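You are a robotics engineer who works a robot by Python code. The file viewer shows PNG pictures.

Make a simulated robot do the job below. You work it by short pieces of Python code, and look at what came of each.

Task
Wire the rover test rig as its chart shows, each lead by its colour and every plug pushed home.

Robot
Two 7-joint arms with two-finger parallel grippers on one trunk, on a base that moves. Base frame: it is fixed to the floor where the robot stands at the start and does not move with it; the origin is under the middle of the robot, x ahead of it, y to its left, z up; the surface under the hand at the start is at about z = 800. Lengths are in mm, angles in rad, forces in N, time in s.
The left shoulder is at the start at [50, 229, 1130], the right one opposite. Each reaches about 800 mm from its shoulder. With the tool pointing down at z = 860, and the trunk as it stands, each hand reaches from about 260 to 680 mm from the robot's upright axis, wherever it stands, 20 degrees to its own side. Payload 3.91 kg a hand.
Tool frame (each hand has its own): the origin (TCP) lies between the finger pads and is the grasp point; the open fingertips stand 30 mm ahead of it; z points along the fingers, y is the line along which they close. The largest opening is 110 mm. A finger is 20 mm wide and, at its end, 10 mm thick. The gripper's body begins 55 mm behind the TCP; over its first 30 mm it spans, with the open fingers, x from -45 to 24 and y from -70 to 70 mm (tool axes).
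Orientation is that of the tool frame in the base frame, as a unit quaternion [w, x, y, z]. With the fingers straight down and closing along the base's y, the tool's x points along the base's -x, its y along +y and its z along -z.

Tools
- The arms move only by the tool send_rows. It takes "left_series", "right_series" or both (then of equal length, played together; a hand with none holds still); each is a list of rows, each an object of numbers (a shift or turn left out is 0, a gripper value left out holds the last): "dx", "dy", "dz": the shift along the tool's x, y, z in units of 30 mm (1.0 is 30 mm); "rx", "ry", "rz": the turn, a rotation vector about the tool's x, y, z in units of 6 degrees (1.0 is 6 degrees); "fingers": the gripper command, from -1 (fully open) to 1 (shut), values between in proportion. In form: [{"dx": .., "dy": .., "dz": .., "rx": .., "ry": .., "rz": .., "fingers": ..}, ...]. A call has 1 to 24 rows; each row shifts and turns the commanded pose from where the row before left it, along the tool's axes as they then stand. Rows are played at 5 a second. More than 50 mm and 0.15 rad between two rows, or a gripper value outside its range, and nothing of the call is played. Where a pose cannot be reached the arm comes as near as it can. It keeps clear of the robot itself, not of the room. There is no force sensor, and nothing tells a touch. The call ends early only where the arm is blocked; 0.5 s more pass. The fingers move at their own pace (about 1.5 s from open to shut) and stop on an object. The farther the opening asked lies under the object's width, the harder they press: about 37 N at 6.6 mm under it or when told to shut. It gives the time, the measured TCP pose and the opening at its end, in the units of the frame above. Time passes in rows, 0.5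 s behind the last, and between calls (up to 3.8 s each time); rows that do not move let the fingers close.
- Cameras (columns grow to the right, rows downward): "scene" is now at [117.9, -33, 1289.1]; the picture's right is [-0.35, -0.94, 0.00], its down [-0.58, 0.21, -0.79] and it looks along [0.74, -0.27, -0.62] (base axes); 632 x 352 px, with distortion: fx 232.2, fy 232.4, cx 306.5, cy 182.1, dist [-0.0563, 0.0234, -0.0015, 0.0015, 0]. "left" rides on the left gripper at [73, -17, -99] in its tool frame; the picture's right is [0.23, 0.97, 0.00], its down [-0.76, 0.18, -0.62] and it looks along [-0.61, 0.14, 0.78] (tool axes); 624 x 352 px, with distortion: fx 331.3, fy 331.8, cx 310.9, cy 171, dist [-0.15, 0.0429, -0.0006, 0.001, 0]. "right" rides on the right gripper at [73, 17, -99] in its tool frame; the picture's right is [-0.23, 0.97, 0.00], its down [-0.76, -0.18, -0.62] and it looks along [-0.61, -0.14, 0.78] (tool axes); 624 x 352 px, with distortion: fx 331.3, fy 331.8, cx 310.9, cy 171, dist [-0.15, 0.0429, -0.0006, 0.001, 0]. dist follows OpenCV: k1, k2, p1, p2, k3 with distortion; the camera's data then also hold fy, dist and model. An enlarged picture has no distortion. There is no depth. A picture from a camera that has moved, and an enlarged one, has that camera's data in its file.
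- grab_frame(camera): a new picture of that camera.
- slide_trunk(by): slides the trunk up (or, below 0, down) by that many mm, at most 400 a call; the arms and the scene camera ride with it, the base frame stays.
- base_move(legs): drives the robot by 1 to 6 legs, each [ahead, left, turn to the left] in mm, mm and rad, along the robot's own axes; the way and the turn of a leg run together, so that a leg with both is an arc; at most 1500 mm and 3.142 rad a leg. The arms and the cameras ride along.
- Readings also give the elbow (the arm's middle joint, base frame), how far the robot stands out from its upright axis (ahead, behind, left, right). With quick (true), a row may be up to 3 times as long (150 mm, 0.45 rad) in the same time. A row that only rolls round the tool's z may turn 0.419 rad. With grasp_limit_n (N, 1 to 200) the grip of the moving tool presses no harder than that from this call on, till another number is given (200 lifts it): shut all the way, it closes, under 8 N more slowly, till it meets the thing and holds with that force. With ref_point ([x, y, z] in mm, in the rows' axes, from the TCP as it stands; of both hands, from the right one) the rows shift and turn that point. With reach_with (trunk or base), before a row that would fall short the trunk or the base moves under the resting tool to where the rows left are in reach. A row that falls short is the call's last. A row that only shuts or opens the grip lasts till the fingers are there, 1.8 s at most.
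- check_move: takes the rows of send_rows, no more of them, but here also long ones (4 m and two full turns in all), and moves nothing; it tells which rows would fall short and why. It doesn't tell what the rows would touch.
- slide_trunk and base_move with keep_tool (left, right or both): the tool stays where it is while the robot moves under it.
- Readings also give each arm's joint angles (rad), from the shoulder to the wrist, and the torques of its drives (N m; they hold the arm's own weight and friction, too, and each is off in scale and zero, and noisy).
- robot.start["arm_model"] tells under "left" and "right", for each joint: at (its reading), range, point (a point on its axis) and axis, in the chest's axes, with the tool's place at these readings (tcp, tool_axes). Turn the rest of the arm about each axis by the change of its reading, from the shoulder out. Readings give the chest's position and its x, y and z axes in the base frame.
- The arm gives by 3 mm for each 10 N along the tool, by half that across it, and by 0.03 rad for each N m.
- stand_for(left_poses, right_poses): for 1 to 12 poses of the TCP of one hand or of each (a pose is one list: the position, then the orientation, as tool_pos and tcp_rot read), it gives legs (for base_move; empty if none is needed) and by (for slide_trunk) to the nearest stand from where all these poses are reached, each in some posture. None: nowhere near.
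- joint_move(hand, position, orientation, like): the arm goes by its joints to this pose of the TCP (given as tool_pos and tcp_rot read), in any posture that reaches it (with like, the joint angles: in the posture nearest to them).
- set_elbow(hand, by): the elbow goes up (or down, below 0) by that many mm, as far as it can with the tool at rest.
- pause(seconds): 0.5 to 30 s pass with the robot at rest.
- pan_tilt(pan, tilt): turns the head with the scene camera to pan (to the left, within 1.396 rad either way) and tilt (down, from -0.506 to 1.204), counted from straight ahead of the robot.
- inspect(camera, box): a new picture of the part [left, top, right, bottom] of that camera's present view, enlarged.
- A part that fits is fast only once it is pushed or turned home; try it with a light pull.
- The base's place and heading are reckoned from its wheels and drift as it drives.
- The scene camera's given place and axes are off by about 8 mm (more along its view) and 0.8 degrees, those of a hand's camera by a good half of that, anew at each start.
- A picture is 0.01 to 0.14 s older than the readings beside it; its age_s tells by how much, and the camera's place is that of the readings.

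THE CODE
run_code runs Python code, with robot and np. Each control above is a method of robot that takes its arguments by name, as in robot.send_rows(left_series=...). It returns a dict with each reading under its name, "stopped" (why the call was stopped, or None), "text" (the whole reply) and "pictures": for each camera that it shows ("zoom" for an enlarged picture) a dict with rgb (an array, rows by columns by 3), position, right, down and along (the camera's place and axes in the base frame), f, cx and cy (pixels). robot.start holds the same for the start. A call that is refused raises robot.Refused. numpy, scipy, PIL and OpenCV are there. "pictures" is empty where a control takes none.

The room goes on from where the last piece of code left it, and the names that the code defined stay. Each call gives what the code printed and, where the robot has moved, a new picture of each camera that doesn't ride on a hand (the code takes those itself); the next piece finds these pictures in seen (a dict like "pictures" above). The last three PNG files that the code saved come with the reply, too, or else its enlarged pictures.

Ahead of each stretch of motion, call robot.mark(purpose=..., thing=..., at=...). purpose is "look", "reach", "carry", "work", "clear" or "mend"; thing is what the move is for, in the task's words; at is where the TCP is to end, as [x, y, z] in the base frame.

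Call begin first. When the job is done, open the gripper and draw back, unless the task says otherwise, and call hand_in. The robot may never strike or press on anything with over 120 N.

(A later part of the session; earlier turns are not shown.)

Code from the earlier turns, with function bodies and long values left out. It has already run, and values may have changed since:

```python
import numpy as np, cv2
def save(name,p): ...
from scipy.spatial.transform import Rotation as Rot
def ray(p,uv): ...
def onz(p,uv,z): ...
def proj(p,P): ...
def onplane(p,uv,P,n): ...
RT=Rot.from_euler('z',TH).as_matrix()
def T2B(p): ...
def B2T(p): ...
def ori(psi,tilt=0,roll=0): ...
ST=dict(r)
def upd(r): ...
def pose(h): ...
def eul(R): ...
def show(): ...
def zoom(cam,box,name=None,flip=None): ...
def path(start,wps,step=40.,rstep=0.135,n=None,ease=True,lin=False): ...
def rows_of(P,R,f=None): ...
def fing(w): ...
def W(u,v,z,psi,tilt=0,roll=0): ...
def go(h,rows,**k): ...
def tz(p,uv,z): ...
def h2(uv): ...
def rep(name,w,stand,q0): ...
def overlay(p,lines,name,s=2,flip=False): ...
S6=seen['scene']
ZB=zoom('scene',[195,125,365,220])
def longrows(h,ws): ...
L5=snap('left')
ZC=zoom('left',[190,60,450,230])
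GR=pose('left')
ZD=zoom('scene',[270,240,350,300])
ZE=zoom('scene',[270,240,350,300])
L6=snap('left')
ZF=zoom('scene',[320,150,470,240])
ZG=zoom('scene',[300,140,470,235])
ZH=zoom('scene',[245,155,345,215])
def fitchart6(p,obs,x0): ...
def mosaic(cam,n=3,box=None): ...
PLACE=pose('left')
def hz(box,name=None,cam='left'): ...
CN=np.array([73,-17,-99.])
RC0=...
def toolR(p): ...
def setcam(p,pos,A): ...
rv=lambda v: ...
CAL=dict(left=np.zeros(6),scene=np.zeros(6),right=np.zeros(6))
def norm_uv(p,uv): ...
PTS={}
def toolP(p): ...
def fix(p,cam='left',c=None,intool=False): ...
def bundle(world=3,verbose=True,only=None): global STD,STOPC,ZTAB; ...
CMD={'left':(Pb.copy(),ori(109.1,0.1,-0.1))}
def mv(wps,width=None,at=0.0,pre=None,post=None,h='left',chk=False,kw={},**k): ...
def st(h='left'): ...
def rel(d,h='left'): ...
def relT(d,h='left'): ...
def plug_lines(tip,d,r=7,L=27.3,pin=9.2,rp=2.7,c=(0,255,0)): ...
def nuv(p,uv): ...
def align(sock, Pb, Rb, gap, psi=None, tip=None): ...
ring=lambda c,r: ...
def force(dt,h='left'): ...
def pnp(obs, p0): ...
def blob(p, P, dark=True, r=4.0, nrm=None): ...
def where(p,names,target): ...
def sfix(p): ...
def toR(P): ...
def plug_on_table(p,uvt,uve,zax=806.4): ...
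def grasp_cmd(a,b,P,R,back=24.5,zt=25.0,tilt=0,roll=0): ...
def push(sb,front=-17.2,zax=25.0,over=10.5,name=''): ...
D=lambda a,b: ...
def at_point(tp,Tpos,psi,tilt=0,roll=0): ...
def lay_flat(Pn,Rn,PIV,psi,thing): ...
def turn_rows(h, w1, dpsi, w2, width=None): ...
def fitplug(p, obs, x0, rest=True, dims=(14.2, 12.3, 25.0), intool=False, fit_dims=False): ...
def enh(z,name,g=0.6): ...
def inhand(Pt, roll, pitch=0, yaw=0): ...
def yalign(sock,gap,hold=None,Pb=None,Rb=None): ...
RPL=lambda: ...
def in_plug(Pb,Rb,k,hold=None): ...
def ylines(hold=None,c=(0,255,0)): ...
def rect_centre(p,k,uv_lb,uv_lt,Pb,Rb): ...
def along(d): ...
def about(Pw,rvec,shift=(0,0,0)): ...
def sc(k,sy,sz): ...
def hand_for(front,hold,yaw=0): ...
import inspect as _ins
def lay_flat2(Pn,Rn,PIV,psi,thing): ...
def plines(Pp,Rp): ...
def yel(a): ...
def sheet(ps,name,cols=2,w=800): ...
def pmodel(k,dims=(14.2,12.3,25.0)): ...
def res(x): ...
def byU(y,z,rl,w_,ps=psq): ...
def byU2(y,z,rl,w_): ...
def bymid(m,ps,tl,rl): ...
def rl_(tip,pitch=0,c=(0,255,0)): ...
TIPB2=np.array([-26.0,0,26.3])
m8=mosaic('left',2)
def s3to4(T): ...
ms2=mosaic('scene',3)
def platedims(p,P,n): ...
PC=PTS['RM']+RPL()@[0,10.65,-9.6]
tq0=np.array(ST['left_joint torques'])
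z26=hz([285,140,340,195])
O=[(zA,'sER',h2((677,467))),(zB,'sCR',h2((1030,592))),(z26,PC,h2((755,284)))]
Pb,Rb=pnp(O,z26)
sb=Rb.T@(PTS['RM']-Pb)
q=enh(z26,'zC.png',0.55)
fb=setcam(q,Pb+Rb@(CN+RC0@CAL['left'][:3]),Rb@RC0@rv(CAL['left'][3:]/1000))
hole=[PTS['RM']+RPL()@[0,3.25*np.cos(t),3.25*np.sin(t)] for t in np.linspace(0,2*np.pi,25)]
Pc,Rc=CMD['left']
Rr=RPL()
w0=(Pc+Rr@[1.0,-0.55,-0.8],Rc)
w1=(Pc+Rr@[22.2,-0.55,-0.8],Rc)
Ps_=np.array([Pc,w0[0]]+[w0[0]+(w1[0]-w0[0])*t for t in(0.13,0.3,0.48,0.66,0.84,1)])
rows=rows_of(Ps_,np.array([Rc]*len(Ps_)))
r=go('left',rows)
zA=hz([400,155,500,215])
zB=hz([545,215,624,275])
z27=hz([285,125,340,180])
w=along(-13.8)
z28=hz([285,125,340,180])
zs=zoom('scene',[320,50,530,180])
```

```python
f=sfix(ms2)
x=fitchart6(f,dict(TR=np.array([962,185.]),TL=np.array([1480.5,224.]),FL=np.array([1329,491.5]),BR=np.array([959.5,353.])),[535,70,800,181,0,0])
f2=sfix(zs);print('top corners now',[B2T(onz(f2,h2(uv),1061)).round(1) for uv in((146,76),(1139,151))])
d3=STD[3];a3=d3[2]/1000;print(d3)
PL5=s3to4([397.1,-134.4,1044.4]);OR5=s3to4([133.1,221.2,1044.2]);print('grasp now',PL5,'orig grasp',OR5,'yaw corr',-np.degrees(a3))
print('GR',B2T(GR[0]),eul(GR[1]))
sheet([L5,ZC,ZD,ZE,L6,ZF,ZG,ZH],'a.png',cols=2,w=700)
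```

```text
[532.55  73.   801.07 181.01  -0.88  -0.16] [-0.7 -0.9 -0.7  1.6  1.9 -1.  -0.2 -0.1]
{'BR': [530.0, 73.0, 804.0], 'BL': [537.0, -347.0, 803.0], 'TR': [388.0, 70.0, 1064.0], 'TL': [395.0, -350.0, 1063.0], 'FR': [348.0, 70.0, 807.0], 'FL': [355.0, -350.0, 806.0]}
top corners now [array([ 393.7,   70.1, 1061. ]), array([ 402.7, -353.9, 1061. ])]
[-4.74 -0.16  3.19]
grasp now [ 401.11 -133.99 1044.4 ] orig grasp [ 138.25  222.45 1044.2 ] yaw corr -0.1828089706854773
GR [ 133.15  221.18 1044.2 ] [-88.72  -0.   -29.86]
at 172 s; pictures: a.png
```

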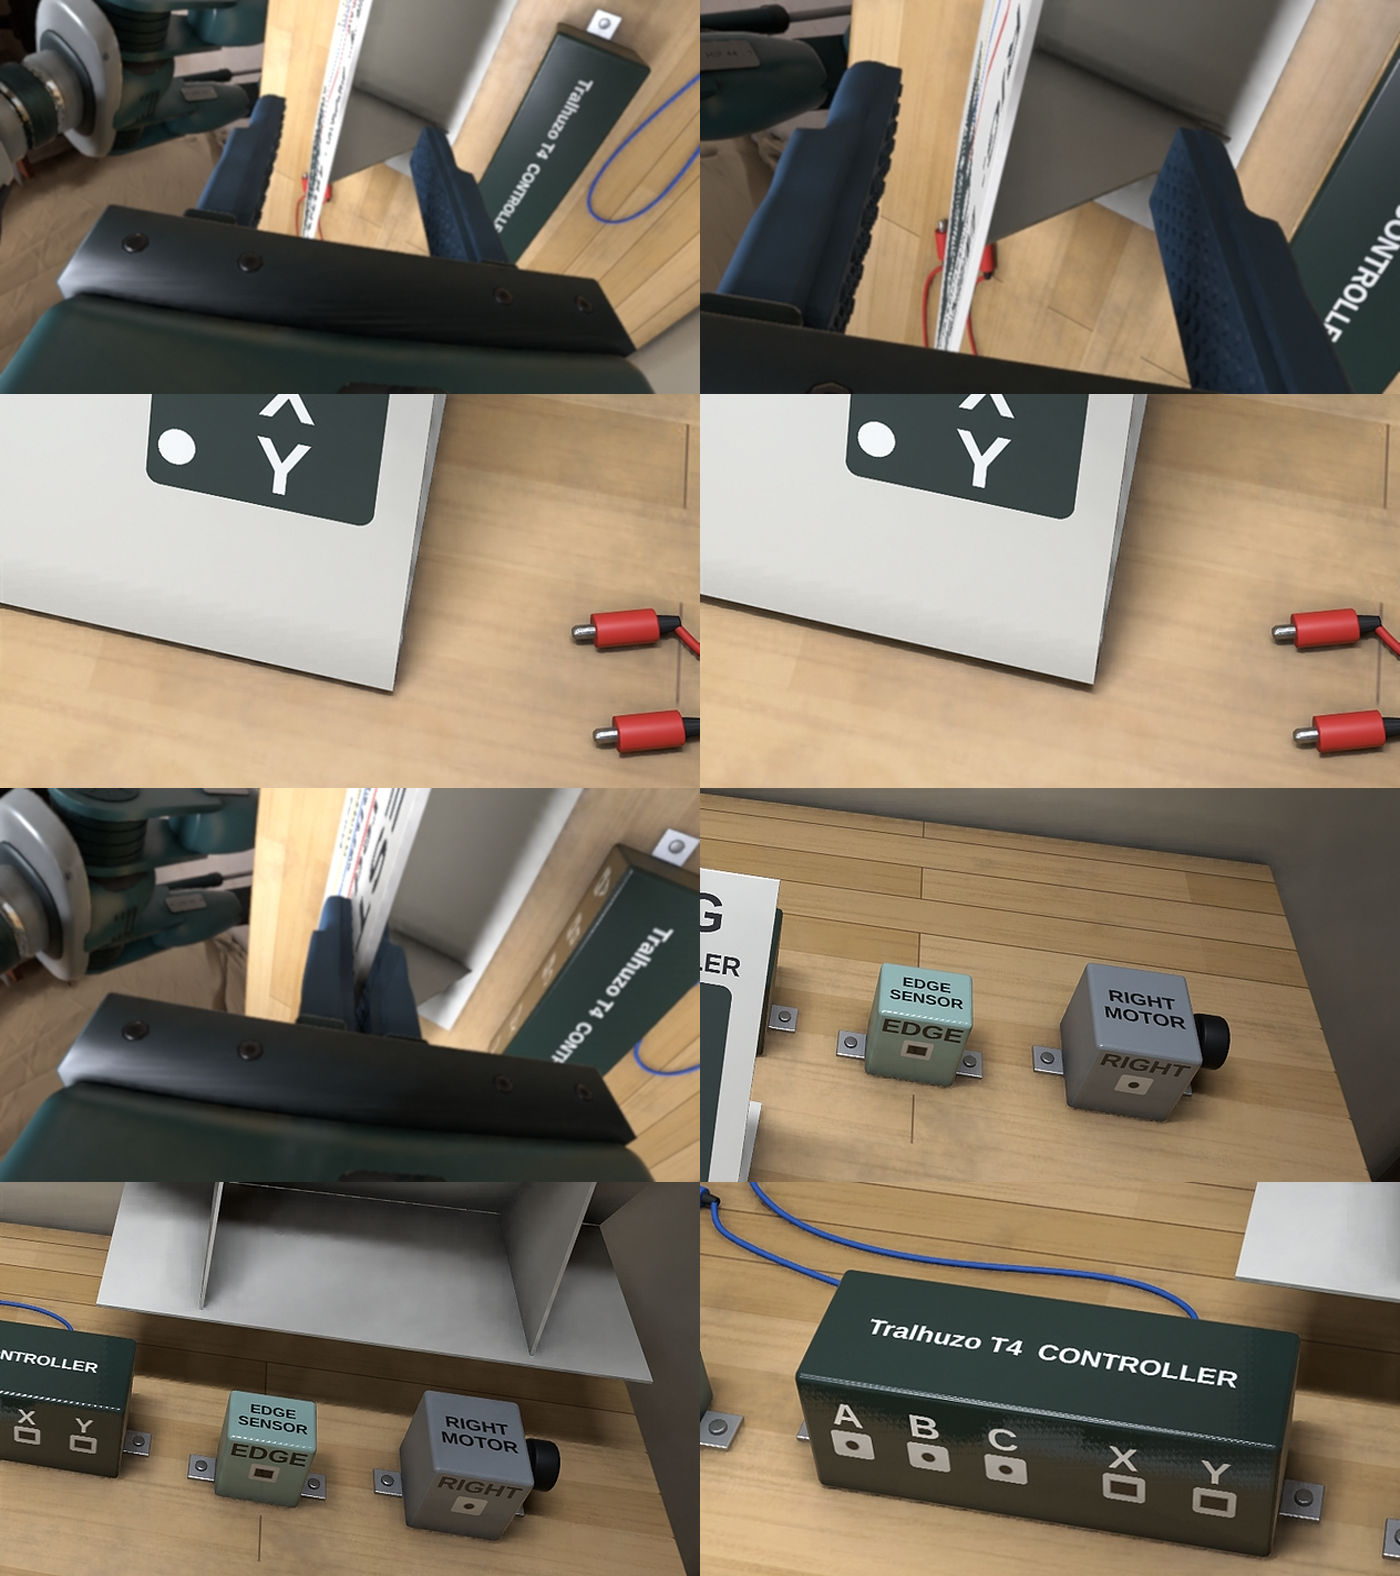

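```python
c3=onz(sfix(ZD),(394/700*632,297/394*351),803);print('orig BR corner, stand 3',B2T(c3),'stand 5',s3to4(B2T(c3)))
wps=[rel([3,0,-45]),W(232,-175,950,42,0,-20)]
mv(wps,step=40,chk='only')
robot.mark(purpose='clear',thing='blue plug in the RIGHT MOTOR',at=wps[-1][0].tolist())
go('left',[dict(fingers=fing(32))])
r=mv(wps,step=40);st()
robot.mark(purpose='reach',thing='wiring chart, to put it back',at=(wps[-1][0]+[0,0,170]).tolist())
r=upd(robot.slide_trunk(by=170));print(r['stopped']);show();CMD['left']=pose('left')
ms3=mosaic('scene',3,[130,90,530,330]);save('ms.png',ms3['rgb'])
```

```text
orig BR corner, stand 3 [  0.28  12.6  803.  ] stand 5 [  4.76  14.27 803.  ]
10 every row is in reach
left T [ 229.78 -173.86  947.6 ] [ 42.32  -0.13 -19.98] err [-2.22  1.14 -2.4 ] w 31.6 elbow [  80.  149. 1068.] q [1.34, 0.34, -1.2, 1.32, -2.0, 1.47, -1.14] t 175.2 None
None
left T [ 230.47 -174.05 1101.6 ] psi,tilt,roll [ 42.29  -0.12 -19.96] w 31.6 elbow [  82.19  150.06 1221.6 ] q [1.34, 0.34, -1.2, 1.32, -2.01, 1.48, -1.15]
right T [-106.58 -440.34 1308.5 ] psi,tilt,roll [-20.55   0.11   0.04] w 109.9 elbow [-399.51 -502.09 1471.2 ] q [-0.28, 2.23, 0.65, 1.86, -0.88, 1.62, -2.52]
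base [-348.    -30.13] -0.356 chest z 1282.4 t 177.6 stopped None out [637.0, 295.0, 386.0, 541.0]
at 178 s; pictures: scene, ms.png
```

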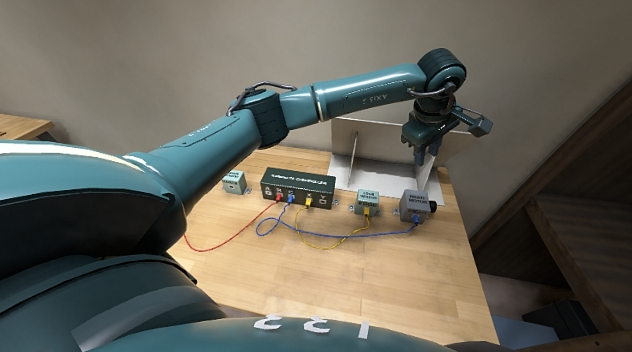

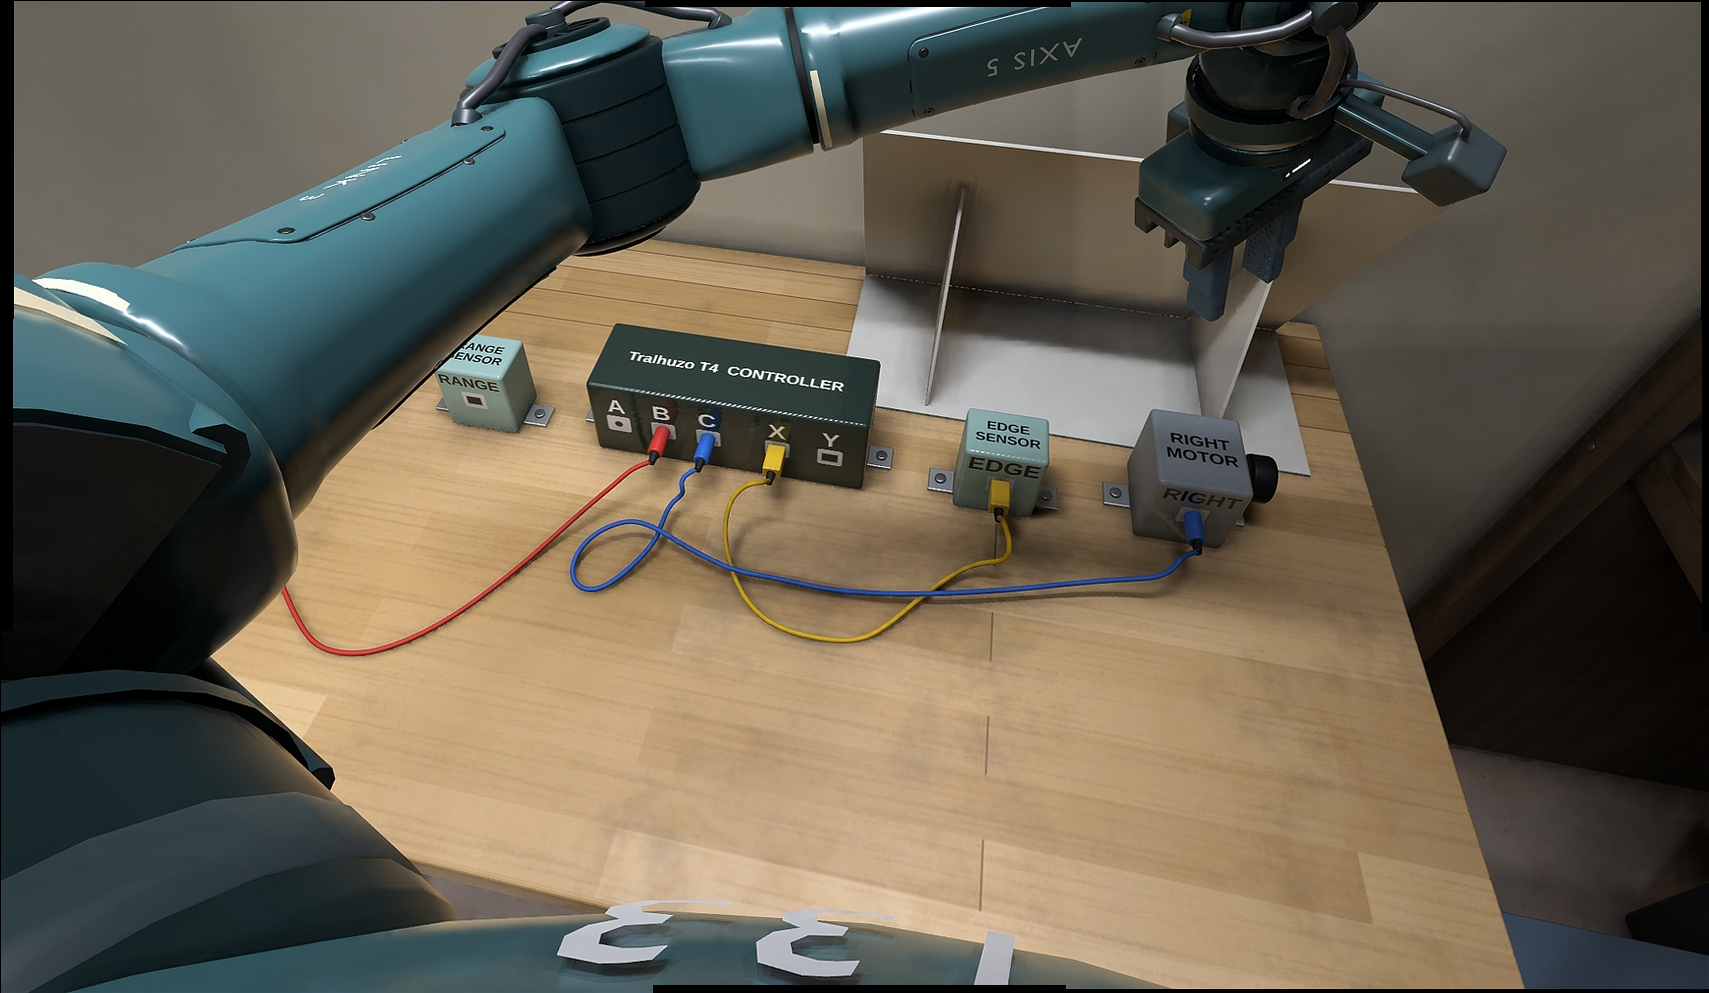

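```python
f3=sfix(ms3);f2=sfix(zs)
A1,A2=ray(f2,h2((146,76))),ray(f2,h2((1139,151)))
print(type(A1))
def rdir(r_): return r_[1] if isinstance(r_,tuple) else r_
nrm=np.cross(rdir(A1),rdir(A2));nrm/=np.linalg.norm(nrm)
E_=[onplane(f3,uv,f2['position'],nrm) for uv in((885,131.5),(1135,159.5),(1400,189.5))]
print([B2T(e).round(1) for e in E_])
print('foot corner',tz(f3,(1310,472),803).round(1),tz(f3,(866,274),803).round(1))
print('cables',[tz(f3,uv,z).round() for uv,z in (((575,575),810),((595,590),803),((630,521),830),((660,530),815),((732,570),808),((930,592),808),((840,640),802),((350,654),802))])
G5=W(401.3,-138.5,1044.4,91.2,0,-29.7)
pre=(G5[0]-G5[1]@[0,0,72],G5[1])
wps=[W(310,-152,1122,72,0,-26),pre,G5]
mv(wps,step=36,chk='only')
```

```text
<class 'tuple'>
[array([ 382.3,   51.6, 1065. ]), array([ 388. , -131.7, 1064.3]), array([ 392.7, -310.2, 1064.1])]
foot corner [ 356.4 -350.7  803. ] [532.3  72.5 803. ]
cables [array([100., 231., 810.]), array([ 95., 213., 803.]), array([147., 199., 830.]), array([154., 178., 815.]), array([136., 112., 808.]), array([154., -43., 808.]), array([100.,  17., 802.]), array([  0., 371., 802.])]
12 left hand would fall short: row 11, 12 (row 11: the arm is stretched; short by 4.0 mm and 0.0 rad; no clear posture reaches the last pose from here; it does with the base 100.0 mm ahead and 0.0 to the left; it does with the tool turned by [-0.419, -0.244, -0.192] rad about the base axes; with reach_with the robot looks for a place from which the rows are in reach)
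at 178 s; pictures: scene
```

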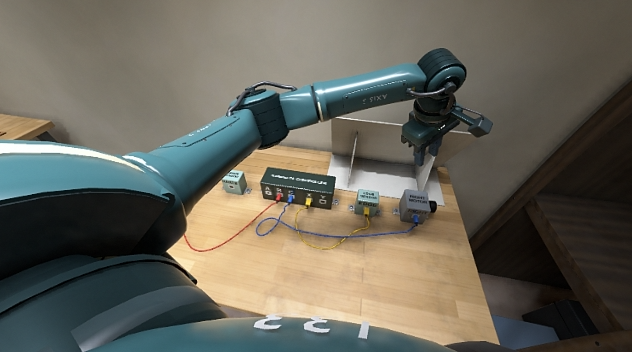

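```python
TL_=-8
G5=W(399.6,-137.5,1044.4,91.4,TL_,-29.7)
upn=-ori(91.4,0,-29.7)[:,2]
pre=(G5[0]+upn*68,G5[1])
wps=[W(310,-152,1122,72,-5,-26),pre,G5]
mv(wps,step=36,chk='only')
DEST=W(104,222.4,1150,271.2,TL_,-29.7)
carry=[W(396,-136,1100,91.4,TL_,-29.7),W(385,-130,1150,93,TL_,-29.7),W(295,-55,1158,130,TL_,-29.7),W(215,55,1158,180,TL_,-29.7),W(150,150,1158,225,TL_,-29.7),DEST]
P_,R_,_,_=path(G5,carry,step=45);print(len(P_))
S5b=(-348.0,-30.1,-20.4,1282);q=[1.3,0.2,-1.3,0.6,-2.0,1.2,-0.6]
for i in range(0,len(P_),3): q=rep(f'{B2T(P_[i]).round()} {eul(R_[i])[0]:.0f}',(P_[i],R_[i]),S5b,q)
```

```text
11 every row is in reach
31
[ 400. -137. 1044.] 91 [([1.46, 0.11, -1.63, 0.49, -1.85, 0.98, -0.74], [72.0, 72.0, 1246.0], np.float64(0.45))]
[ 389. -133. 1140.] 92 [([1.63, 0.21, -1.63, 0.7, -1.83, 1.15, -0.65], [82.0, 102.0, 1298.0], np.float64(0.61))]
[ 344. -100. 1156.] 107 [([1.72, 0.37, -1.73, 1.1, -1.88, 1.31, -0.16], [86.0, 152.0, 1324.0], np.float64(0.69))]
[ 292.  -52. 1158.] 131 [([1.85, 0.44, -1.89, 1.35, -1.82, 1.5, 0.38], [80.0, 178.0, 1355.0], np.float64(0.51))]
[ 257.   -6. 1158.] 152 [([1.95, 0.48, -2.02, 1.47, -1.68, 1.61, 0.75], [73.0, 195.0, 1378.0], np.float64(0.4))]
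[ 226.   40. 1158.] 173 [([2.03, 0.54, -2.12, 1.55, -1.53, 1.69, 1.06], [65.0, 215.0, 1394.0], np.float64(0.31))]
[ 194.   85. 1158.] -166 [([2.09, 0.63, -2.2, 1.62, -1.39, 1.76, 1.36], [55.0, 245.0, 1401.0], np.float64(0.25))]
[ 164.  129. 1158.] -146 [([2.14, 0.76, -2.24, 1.68, -1.27, 1.82, 1.65], [42.0, 285.0, 1398.0], np.float64(0.19))]
[ 139.  168. 1157.] -125 [([2.17, 0.91, -2.27, 1.72, -1.19, 1.87, 1.92], [24.0, 328.0, 1385.0], np.float64(0.14))]
[ 117.  201. 1154.] -104 [([2.18, 1.09, -2.26, 1.74, -1.13, 1.9, 2.19], [-1.0, 371.0, 1362.0], np.float64(0.1))]
[ 104.  222. 1150.] -89 [([2.18, 1.23, -2.21, 1.75, -1.11, 1.93, 2.4], [-24.0, 400.0, 1339.0], np.float64(0.08))]
at 178 s; pictures: scene
```

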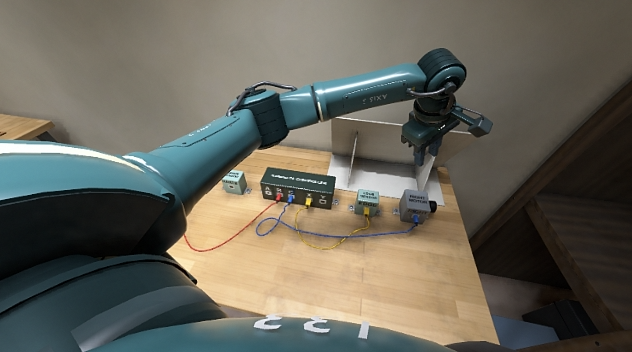

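```python
carry=[W(396,-136,1100,91.4,TL_,-29.7),W(385,-130,1146,93,TL_,-29.7),W(295,-55,1151,130,TL_,-29.7),W(215,55,1151,180,TL_,-29.7),W(150,150,1151,225,TL_,-29.7),W(104,222.4,1140,271.2,TL_,-29.7)]
txt=robot.check_move(left_series=longrows('left',wps+carry+[W(104,222.4,1048,271.2,TL_,-29.7)]))['text'];print(txt)
if 'every row' in txt:
    robot.mark(purpose='reach',thing='wiring chart, to put it back',at=G5[0].tolist())
    mv(wps,step=34);st()
    m12=mosaic('left',2);save('m1.png',m12['rgb'])
    zs=zoom('scene',[400,90,470,135]);enh(zs,'zs.png',0.8)
```

```text
every row is in reach
left T [ 400.88 -137.59 1045.6 ] [ 91.06  -7.66 -29.45] err [ 1.28 -0.09  1.2 ] w 31.6 elbow [  65.   61. 1230.] q [1.38, 0.04, -1.19, 0.4, -2.23, 1.06, -0.83] t 180.2 None
at 180 s; pictures: scene, m1.png, zs.png
```

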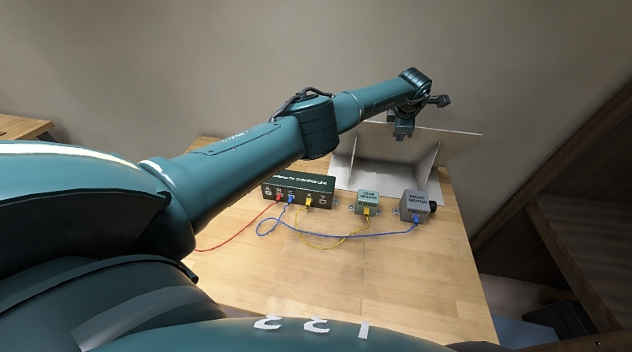

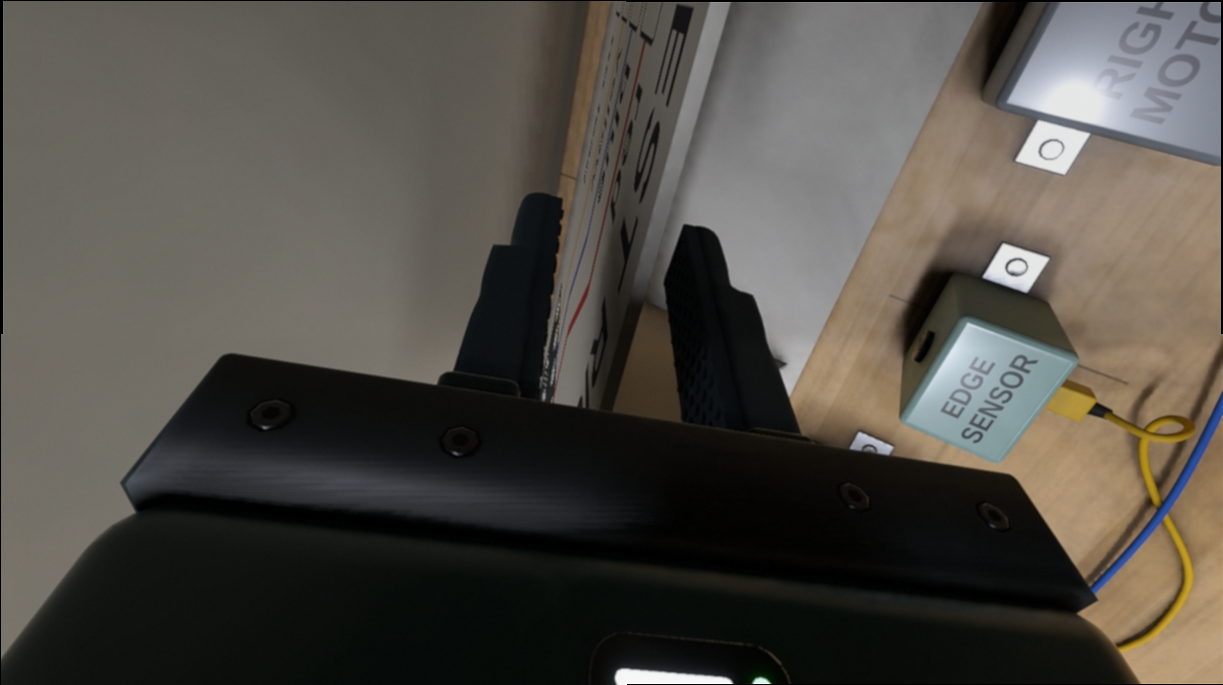

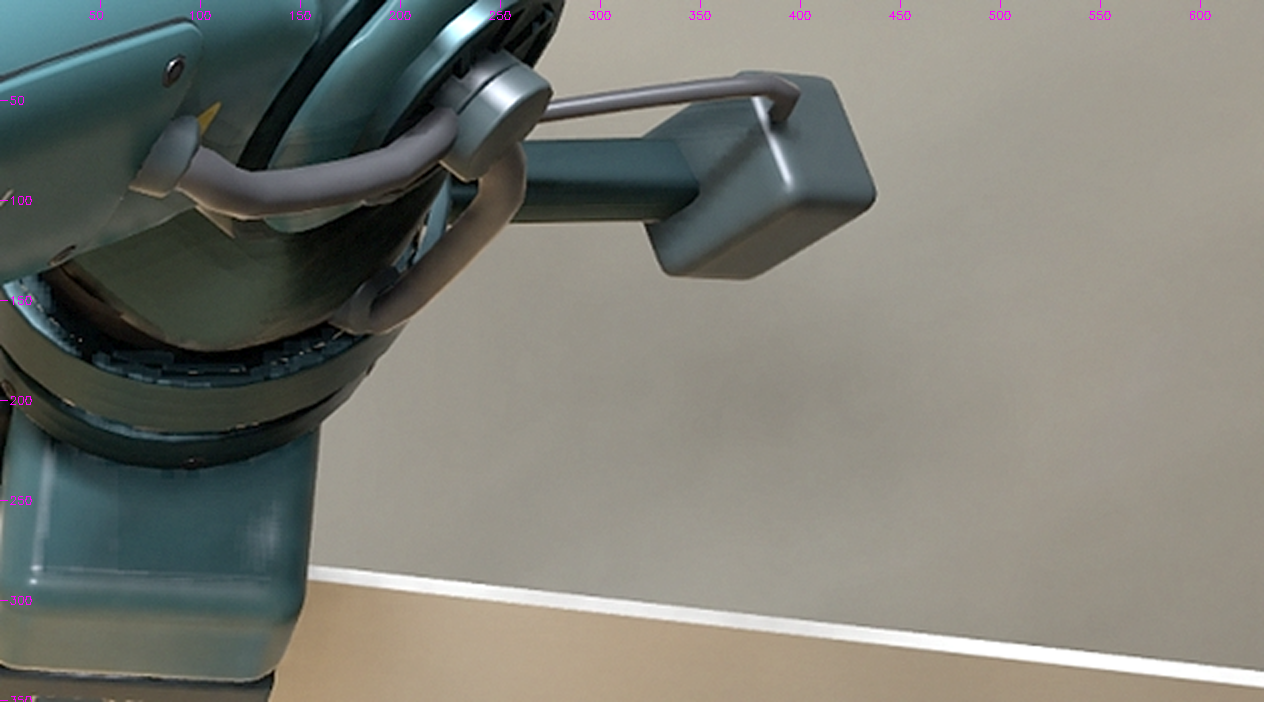

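```python
ft=fix(m12,intool=True);P,R=toolP(m12),toolR(m12)
nT=R.T@upn;pT=R.T@(T2B([388,-137.5,1064.3])-P)
ys=[onplane(ft,uv,pT,nT) for uv in((709,2),(731,2),(601,406),(613,408))];print(np.round(ys,1))
yc=np.interp(0,[ys[2][0],ys[0][0]],[(ys[2][1]+ys[3][1])/2,(ys[0][1]+ys[1][1])/2]);print('centre y',yc)
tq1=np.array(ST['left_joint torques'])
if abs(yc)<3.5:
    robot.mark(purpose='carry',thing='wiring chart, lifted to go back to its place',at=carry[1][0].tolist())
    go('left',[dict(fingers=1.0)]);st()
    mv(carry[:2],step=28,chk=True);st();print('force',force(np.array(ST['left_joint torques'])-tq1))
    ms4=mosaic('scene',2,[240,60,540,260]);save('ms.png',ms4['rgb'])
```

```text
[[ 66.5  -2.6 -13.7]
 [ 67.2   0.5 -13.6]
 [ -8.9  -1.8 -24. ]
 [ -9.    0.9 -24. ]]
centre y -0.5086173791181752
left T [ 400.93 -137.15 1045.8 ] [ 91.22  -7.89 -29.89] err [1.33 0.35 1.4 ] w 2.6 elbow [  66.   64. 1228.] q [1.37, 0.06, -1.2, 0.43, -2.24, 1.06, -0.81] t 181.0 None
6 every row is in reach
left T [ 386.14 -131.02 1146.3 ] [ 92.75  -7.91 -29.48] err [ 1.14 -1.02  0.3 ] w 2.6 elbow [  79.   98. 1267.] q [1.49, 0.18, -1.19, 0.71, -2.21, 1.31, -0.71] t 182.7 None
force [ 1.13 -1.57  3.54]
at 183 s; pictures: scene, ms.png
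```

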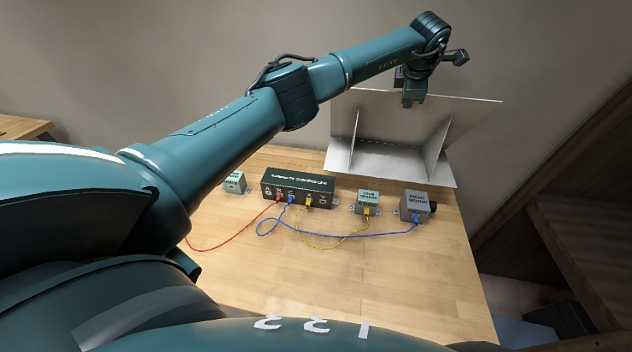

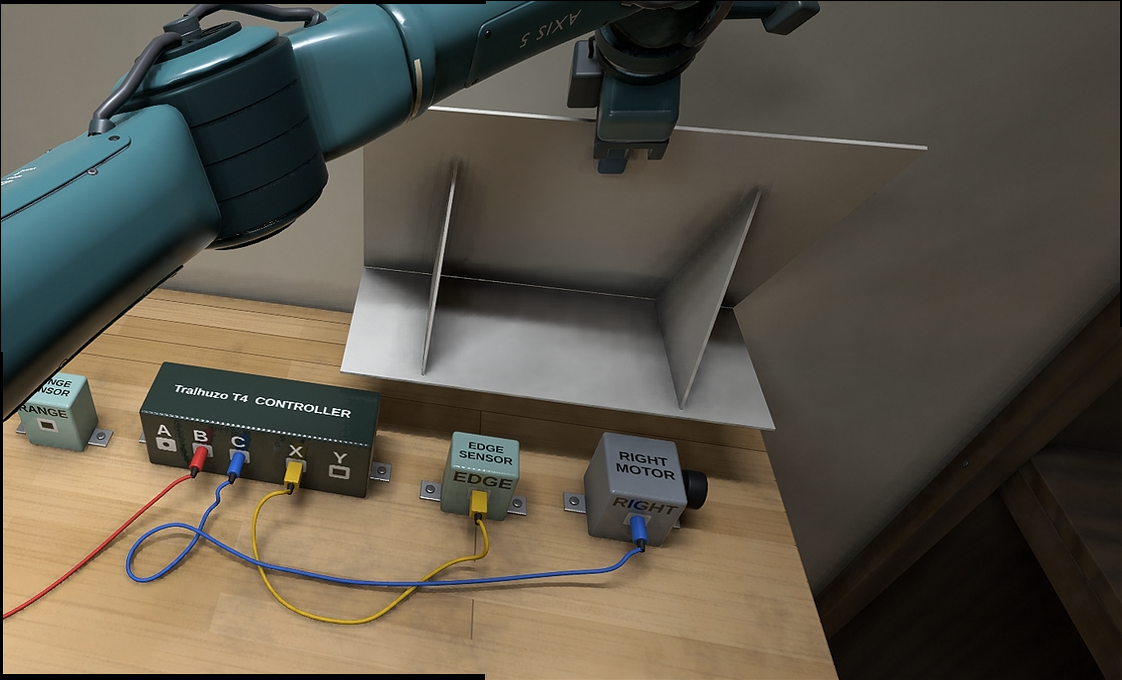

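```python
x=fitchart6(sfix(ms4),dict(TL=np.array([927,147.]),FL=np.array([774,428.5]),FR=np.array([342,371.]),BR=np.array([365,267.]),BL=np.array([735,307.])),[520,80,902,183,0,0])
P,R=pose('left');Rch=RT@Rot.from_euler('ZYX',x[3:6],degrees=True).as_matrix();CH=(R.T@(T2B(x[:3])-P),R.T@Rch)
za=zoom('scene',[262,188,326,216]);zb=zoom('scene',[352,196,436,230])
sheet([enh(za,'tmp.png',0.8),enh(zb,'tmp.png',0.8)],'a.png',cols=1,w=1248)
save('b.png',cv2.resize(m8['rgb'][190:370,680:860],None,fx=4,fy=4,interpolation=cv2.INTER_CUBIC))
```

```text
[509.42  82.88 900.02 182.65  -0.17   0.51] [-0.6  2.9  3.  -3.8 -1.8 -2.  -1.9  1.3  1.1  1. ]
{'BR': [506.0, 83.0, 903.0], 'BL': [526.0, -337.0, 907.0], 'TR': [362.0, 78.0, 1161.0], 'TL': [381.0, -341.0, 1165.0], 'FR': [325.0, 74.0, 904.0], 'FL': [344.0, -345.0, 907.0]}
at 183 s; pictures: tmp.png, a.png, b.png
```

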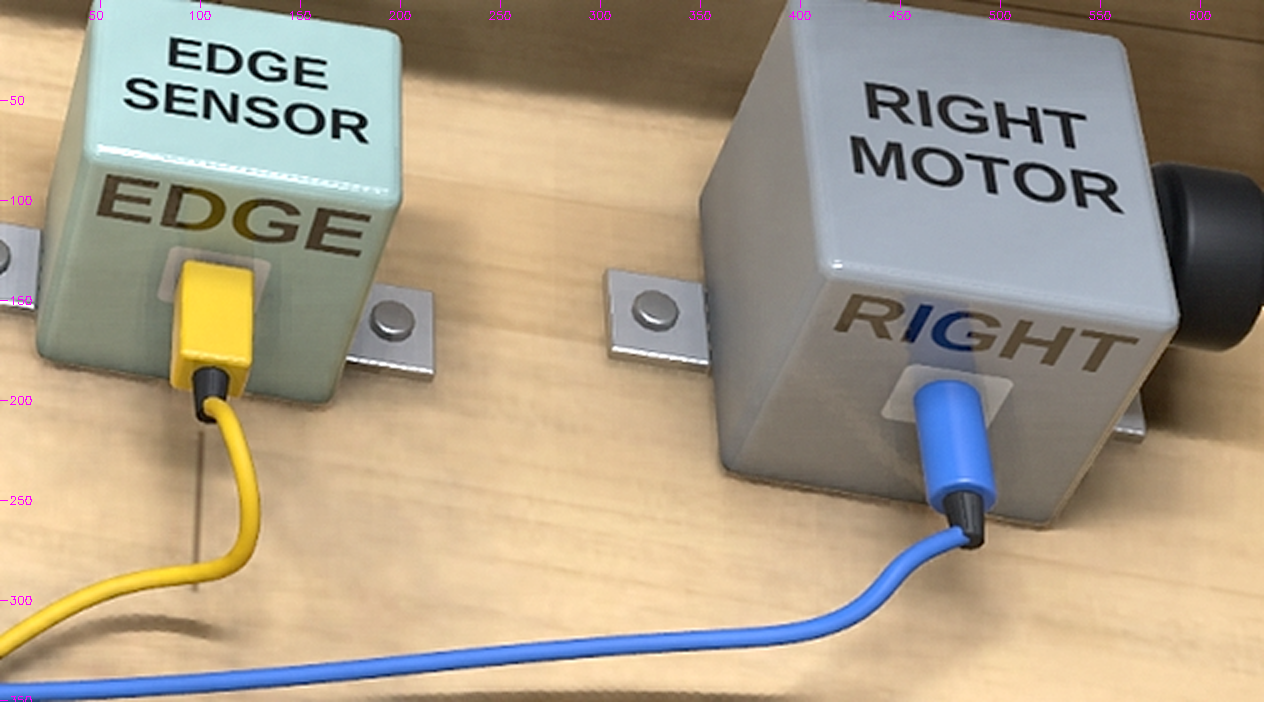

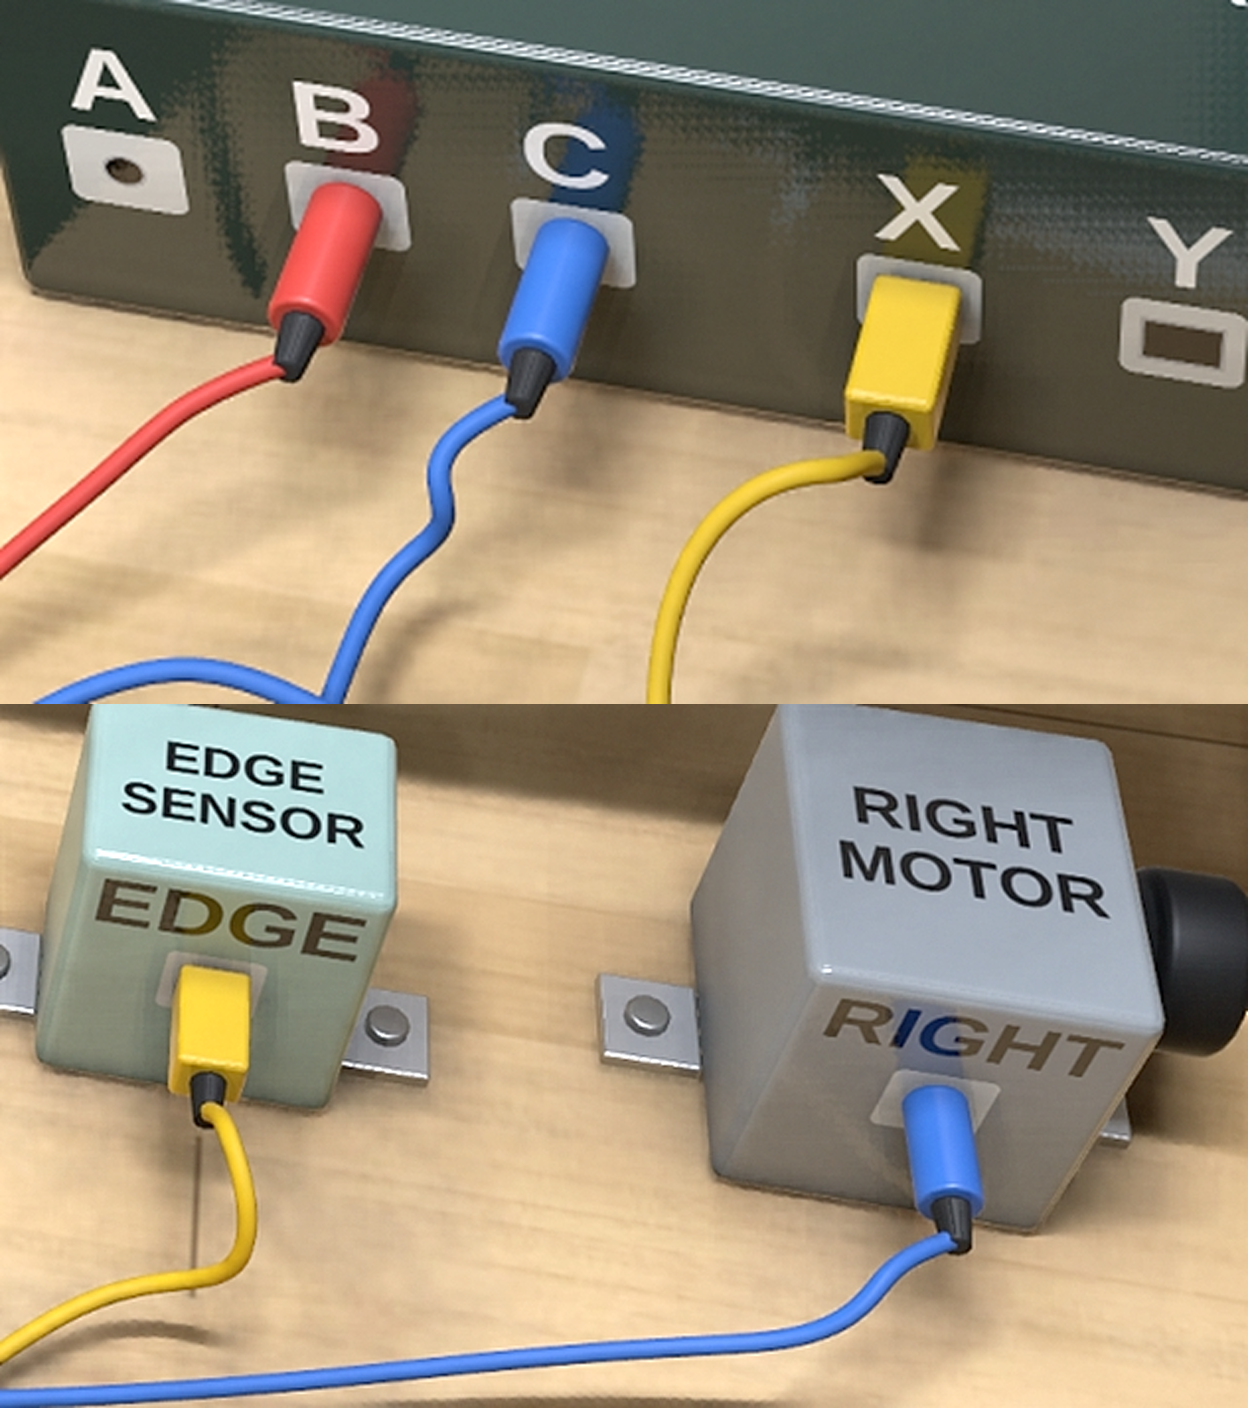

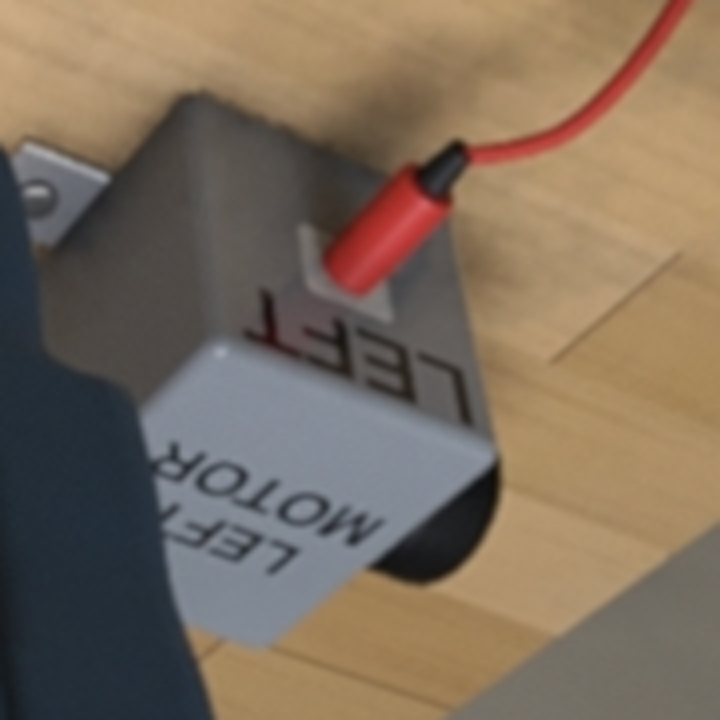

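```python
carry2=[W(295,-55,1152,130,TL_,-29.7),W(215,55,1152,180,TL_,-29.7),W(150,150,1152,225,TL_,-29.7),W(111,213,1146,266,TL_,-29.7),W(107,221,1116,271.3,TL_,-29.7)]
P_,R_,_,_=path(CMD['left'],carry2,step=38,rstep=0.115)
cor=np.array([[0,0,0],[0,420,0],[185,0,0],[185,420,0]])
for i in range(0,len(P_),2):
    pts=np.array([B2T(P_[i]+R_[i]@(CH[0]+CH[1]@c)) for c in cor]);print(i,pts[:,0].min().round(),pts[:,0].max().round(),pts[:,2].min().round(),end=' | ')
robot.mark(purpose='carry',thing='wiring chart, back to its place',at=W(107,221,1050,0)[0].tolist())
rows=rows_of(P_,R_);print(len(rows))
txt=robot.check_move(left_series=longrows('left',[(P_[i],R_[i]) for i in list(range(2,len(P_)-1,2))+[len(P_)-1]]))['text'];print(txt)
```

```text
0 324.0 529.0 900.0 | 2 273.0 535.0 902.0 | 4 199.0 538.0 904.0 | 6 135.0 535.0 906.0 | 8 85.0 526.0 906.0 | 10 48.0 506.0 906.0 | 12 22.0 475.0 906.0 | 14 8.0 432.0 906.0 | 16 -34.0 415.0 906.0 | 18 -68.0 391.0 906.0 | 20 -88.0 358.0 906.0 | 22 -92.0 317.0 906.0 | 24 -82.0 270.0 905.0 | 26 -59.0 217.0 903.0 | 28 -30.0 165.0 888.0 | 29
every row is in reach
at 183 s; pictures: scene
```

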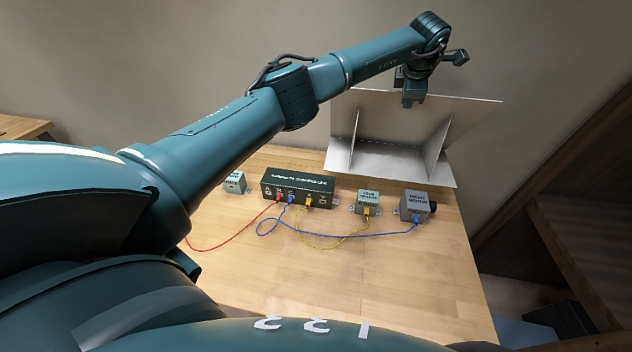

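```python
carry2=[W(295,-55,1152,130,TL_,-29.7),W(215,55,1152,180,TL_,-29.7),W(150,150,1152,225,TL_,-29.7),W(107,221,1142,271.3,TL_,-29.7)]
P_,R_,_,_=path(CMD['left'],carry2,step=60,rstep=0.145,n=24);print(len(P_)-1)
robot.mark(purpose='carry',thing='wiring chart, back to its place',at=W(107,221,1050,0)[0].tolist())
if len(P_)-1<=24:
    mv(carry2,step=60,rstep=0.145,n=24,chk=True);st()
    ms5=mosaic('scene',3);save('ms.png',ms5['rgb'])
    m13=mosaic('left',2);save('m1.png',m13['rgb'])
```

```text
24
24 every row is in reach
left T [ 108.67  221.33 1144.5 ] [-88.92  -8.07 -29.61] err [1.67 0.33 2.5 ] w 2.6 elbow [ -16.  402. 1335.] q [2.07, 1.22, -2.12, 1.74, -1.13, 1.92, 2.41] t 187.7 None
at 188 s; pictures: scene, ms.png, m1.png
```

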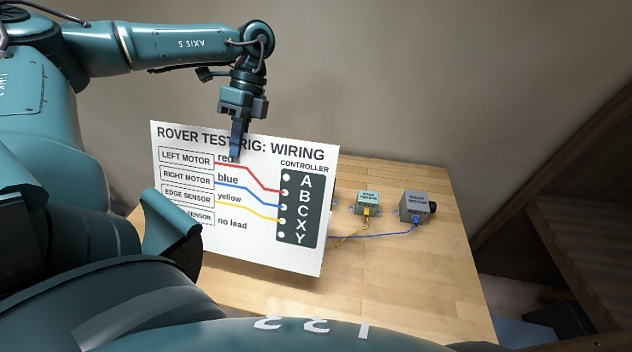

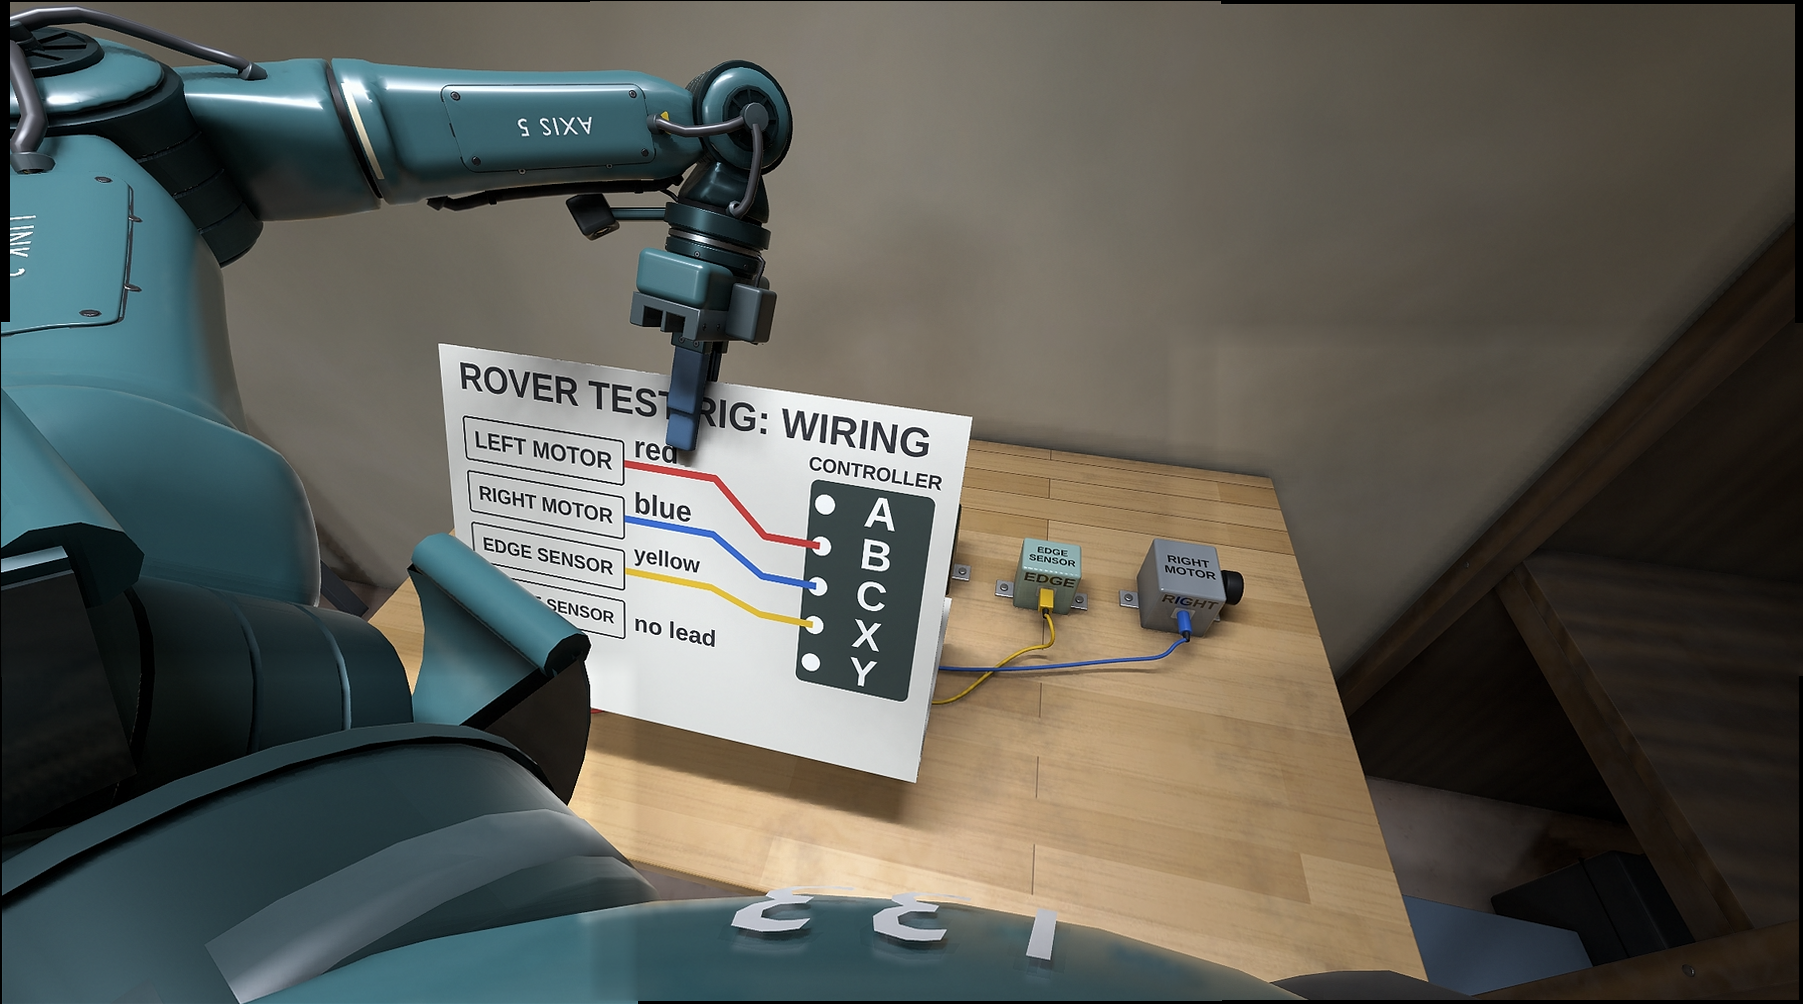

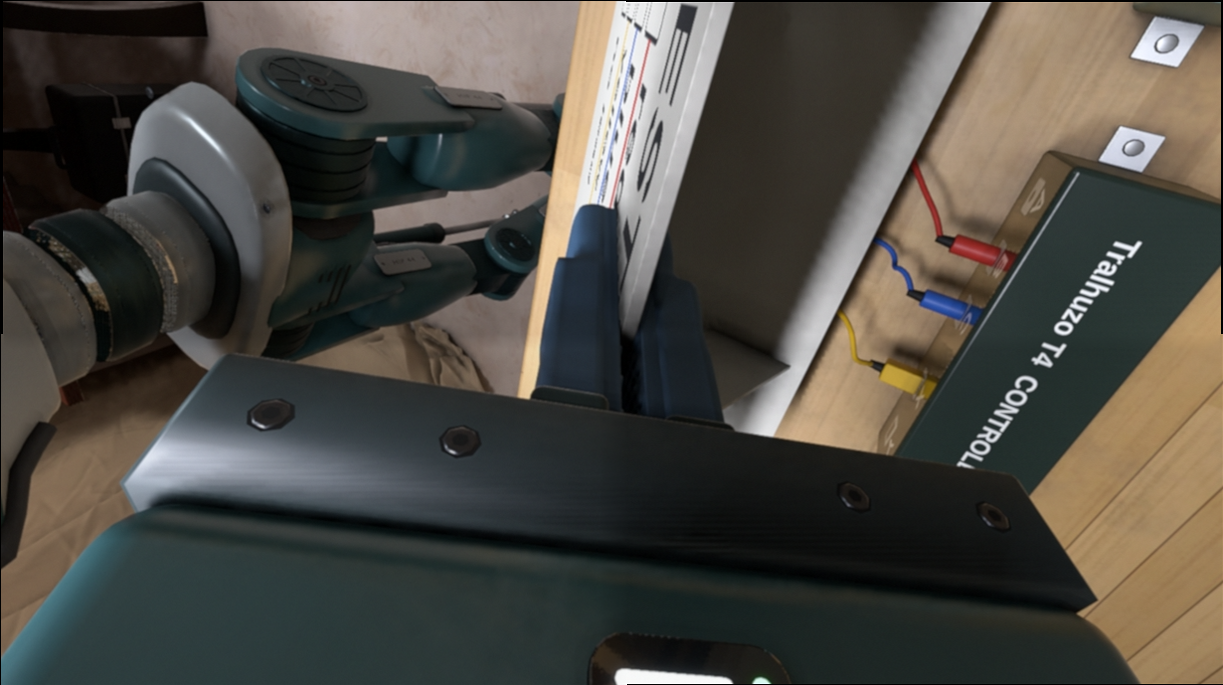

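```python
x=fitchart6(sfix(ms5),dict(TL=np.array([438.5,344.]),TR=np.array([972,417.]),BR=np.array([916,780.5]),FR=np.array([950.5,598.])),[-24,11,898,1.2,0,0])
P,R=pose('left');Rq_=R@CH[1];print('from grip',B2T(P+R@CH[0]),Rot.from_matrix(RT.T@Rq_).as_euler('ZYX',degrees=True))
f=fix(m13);print('foot rear edge',[tz(f,uv,901).round(1) for uv in((990,2),(880,235),(776,434))],'screw',tz(f,(1133,148),805.3).round(1),B2T(PTS['sCL']).round(1))
sheet([S6,ZB],'a.png',cols=1,w=1264)
```

```text
[-26.82  12.66 902.13   0.66  -0.52  -0.08] [-0.7 -0.6 -0.8  0.5  0.4 -2.3  1.6  2.9]
{'BR': [-24.0, 13.0, 905.0], 'BL': [-29.0, 433.0, 905.0], 'TR': [119.0, 15.0, 1164.0], 'TL': [114.0, 435.0, 1164.0], 'FR': [158.0, 15.0, 907.0], 'FL': [153.0, 435.0, 906.0]}
from grip [-21.6   11.85 898.01] [ 0.91 -0.05  0.65]
foot rear edge [array([160.6, 320.3, 901. ]), array([165.9, 201.9, 901. ]), array([166.7,  45.5, 901. ])] screw [273.7 278.4 805.3] [274.  278.9 805.4]
at 188 s; pictures: a.png
```

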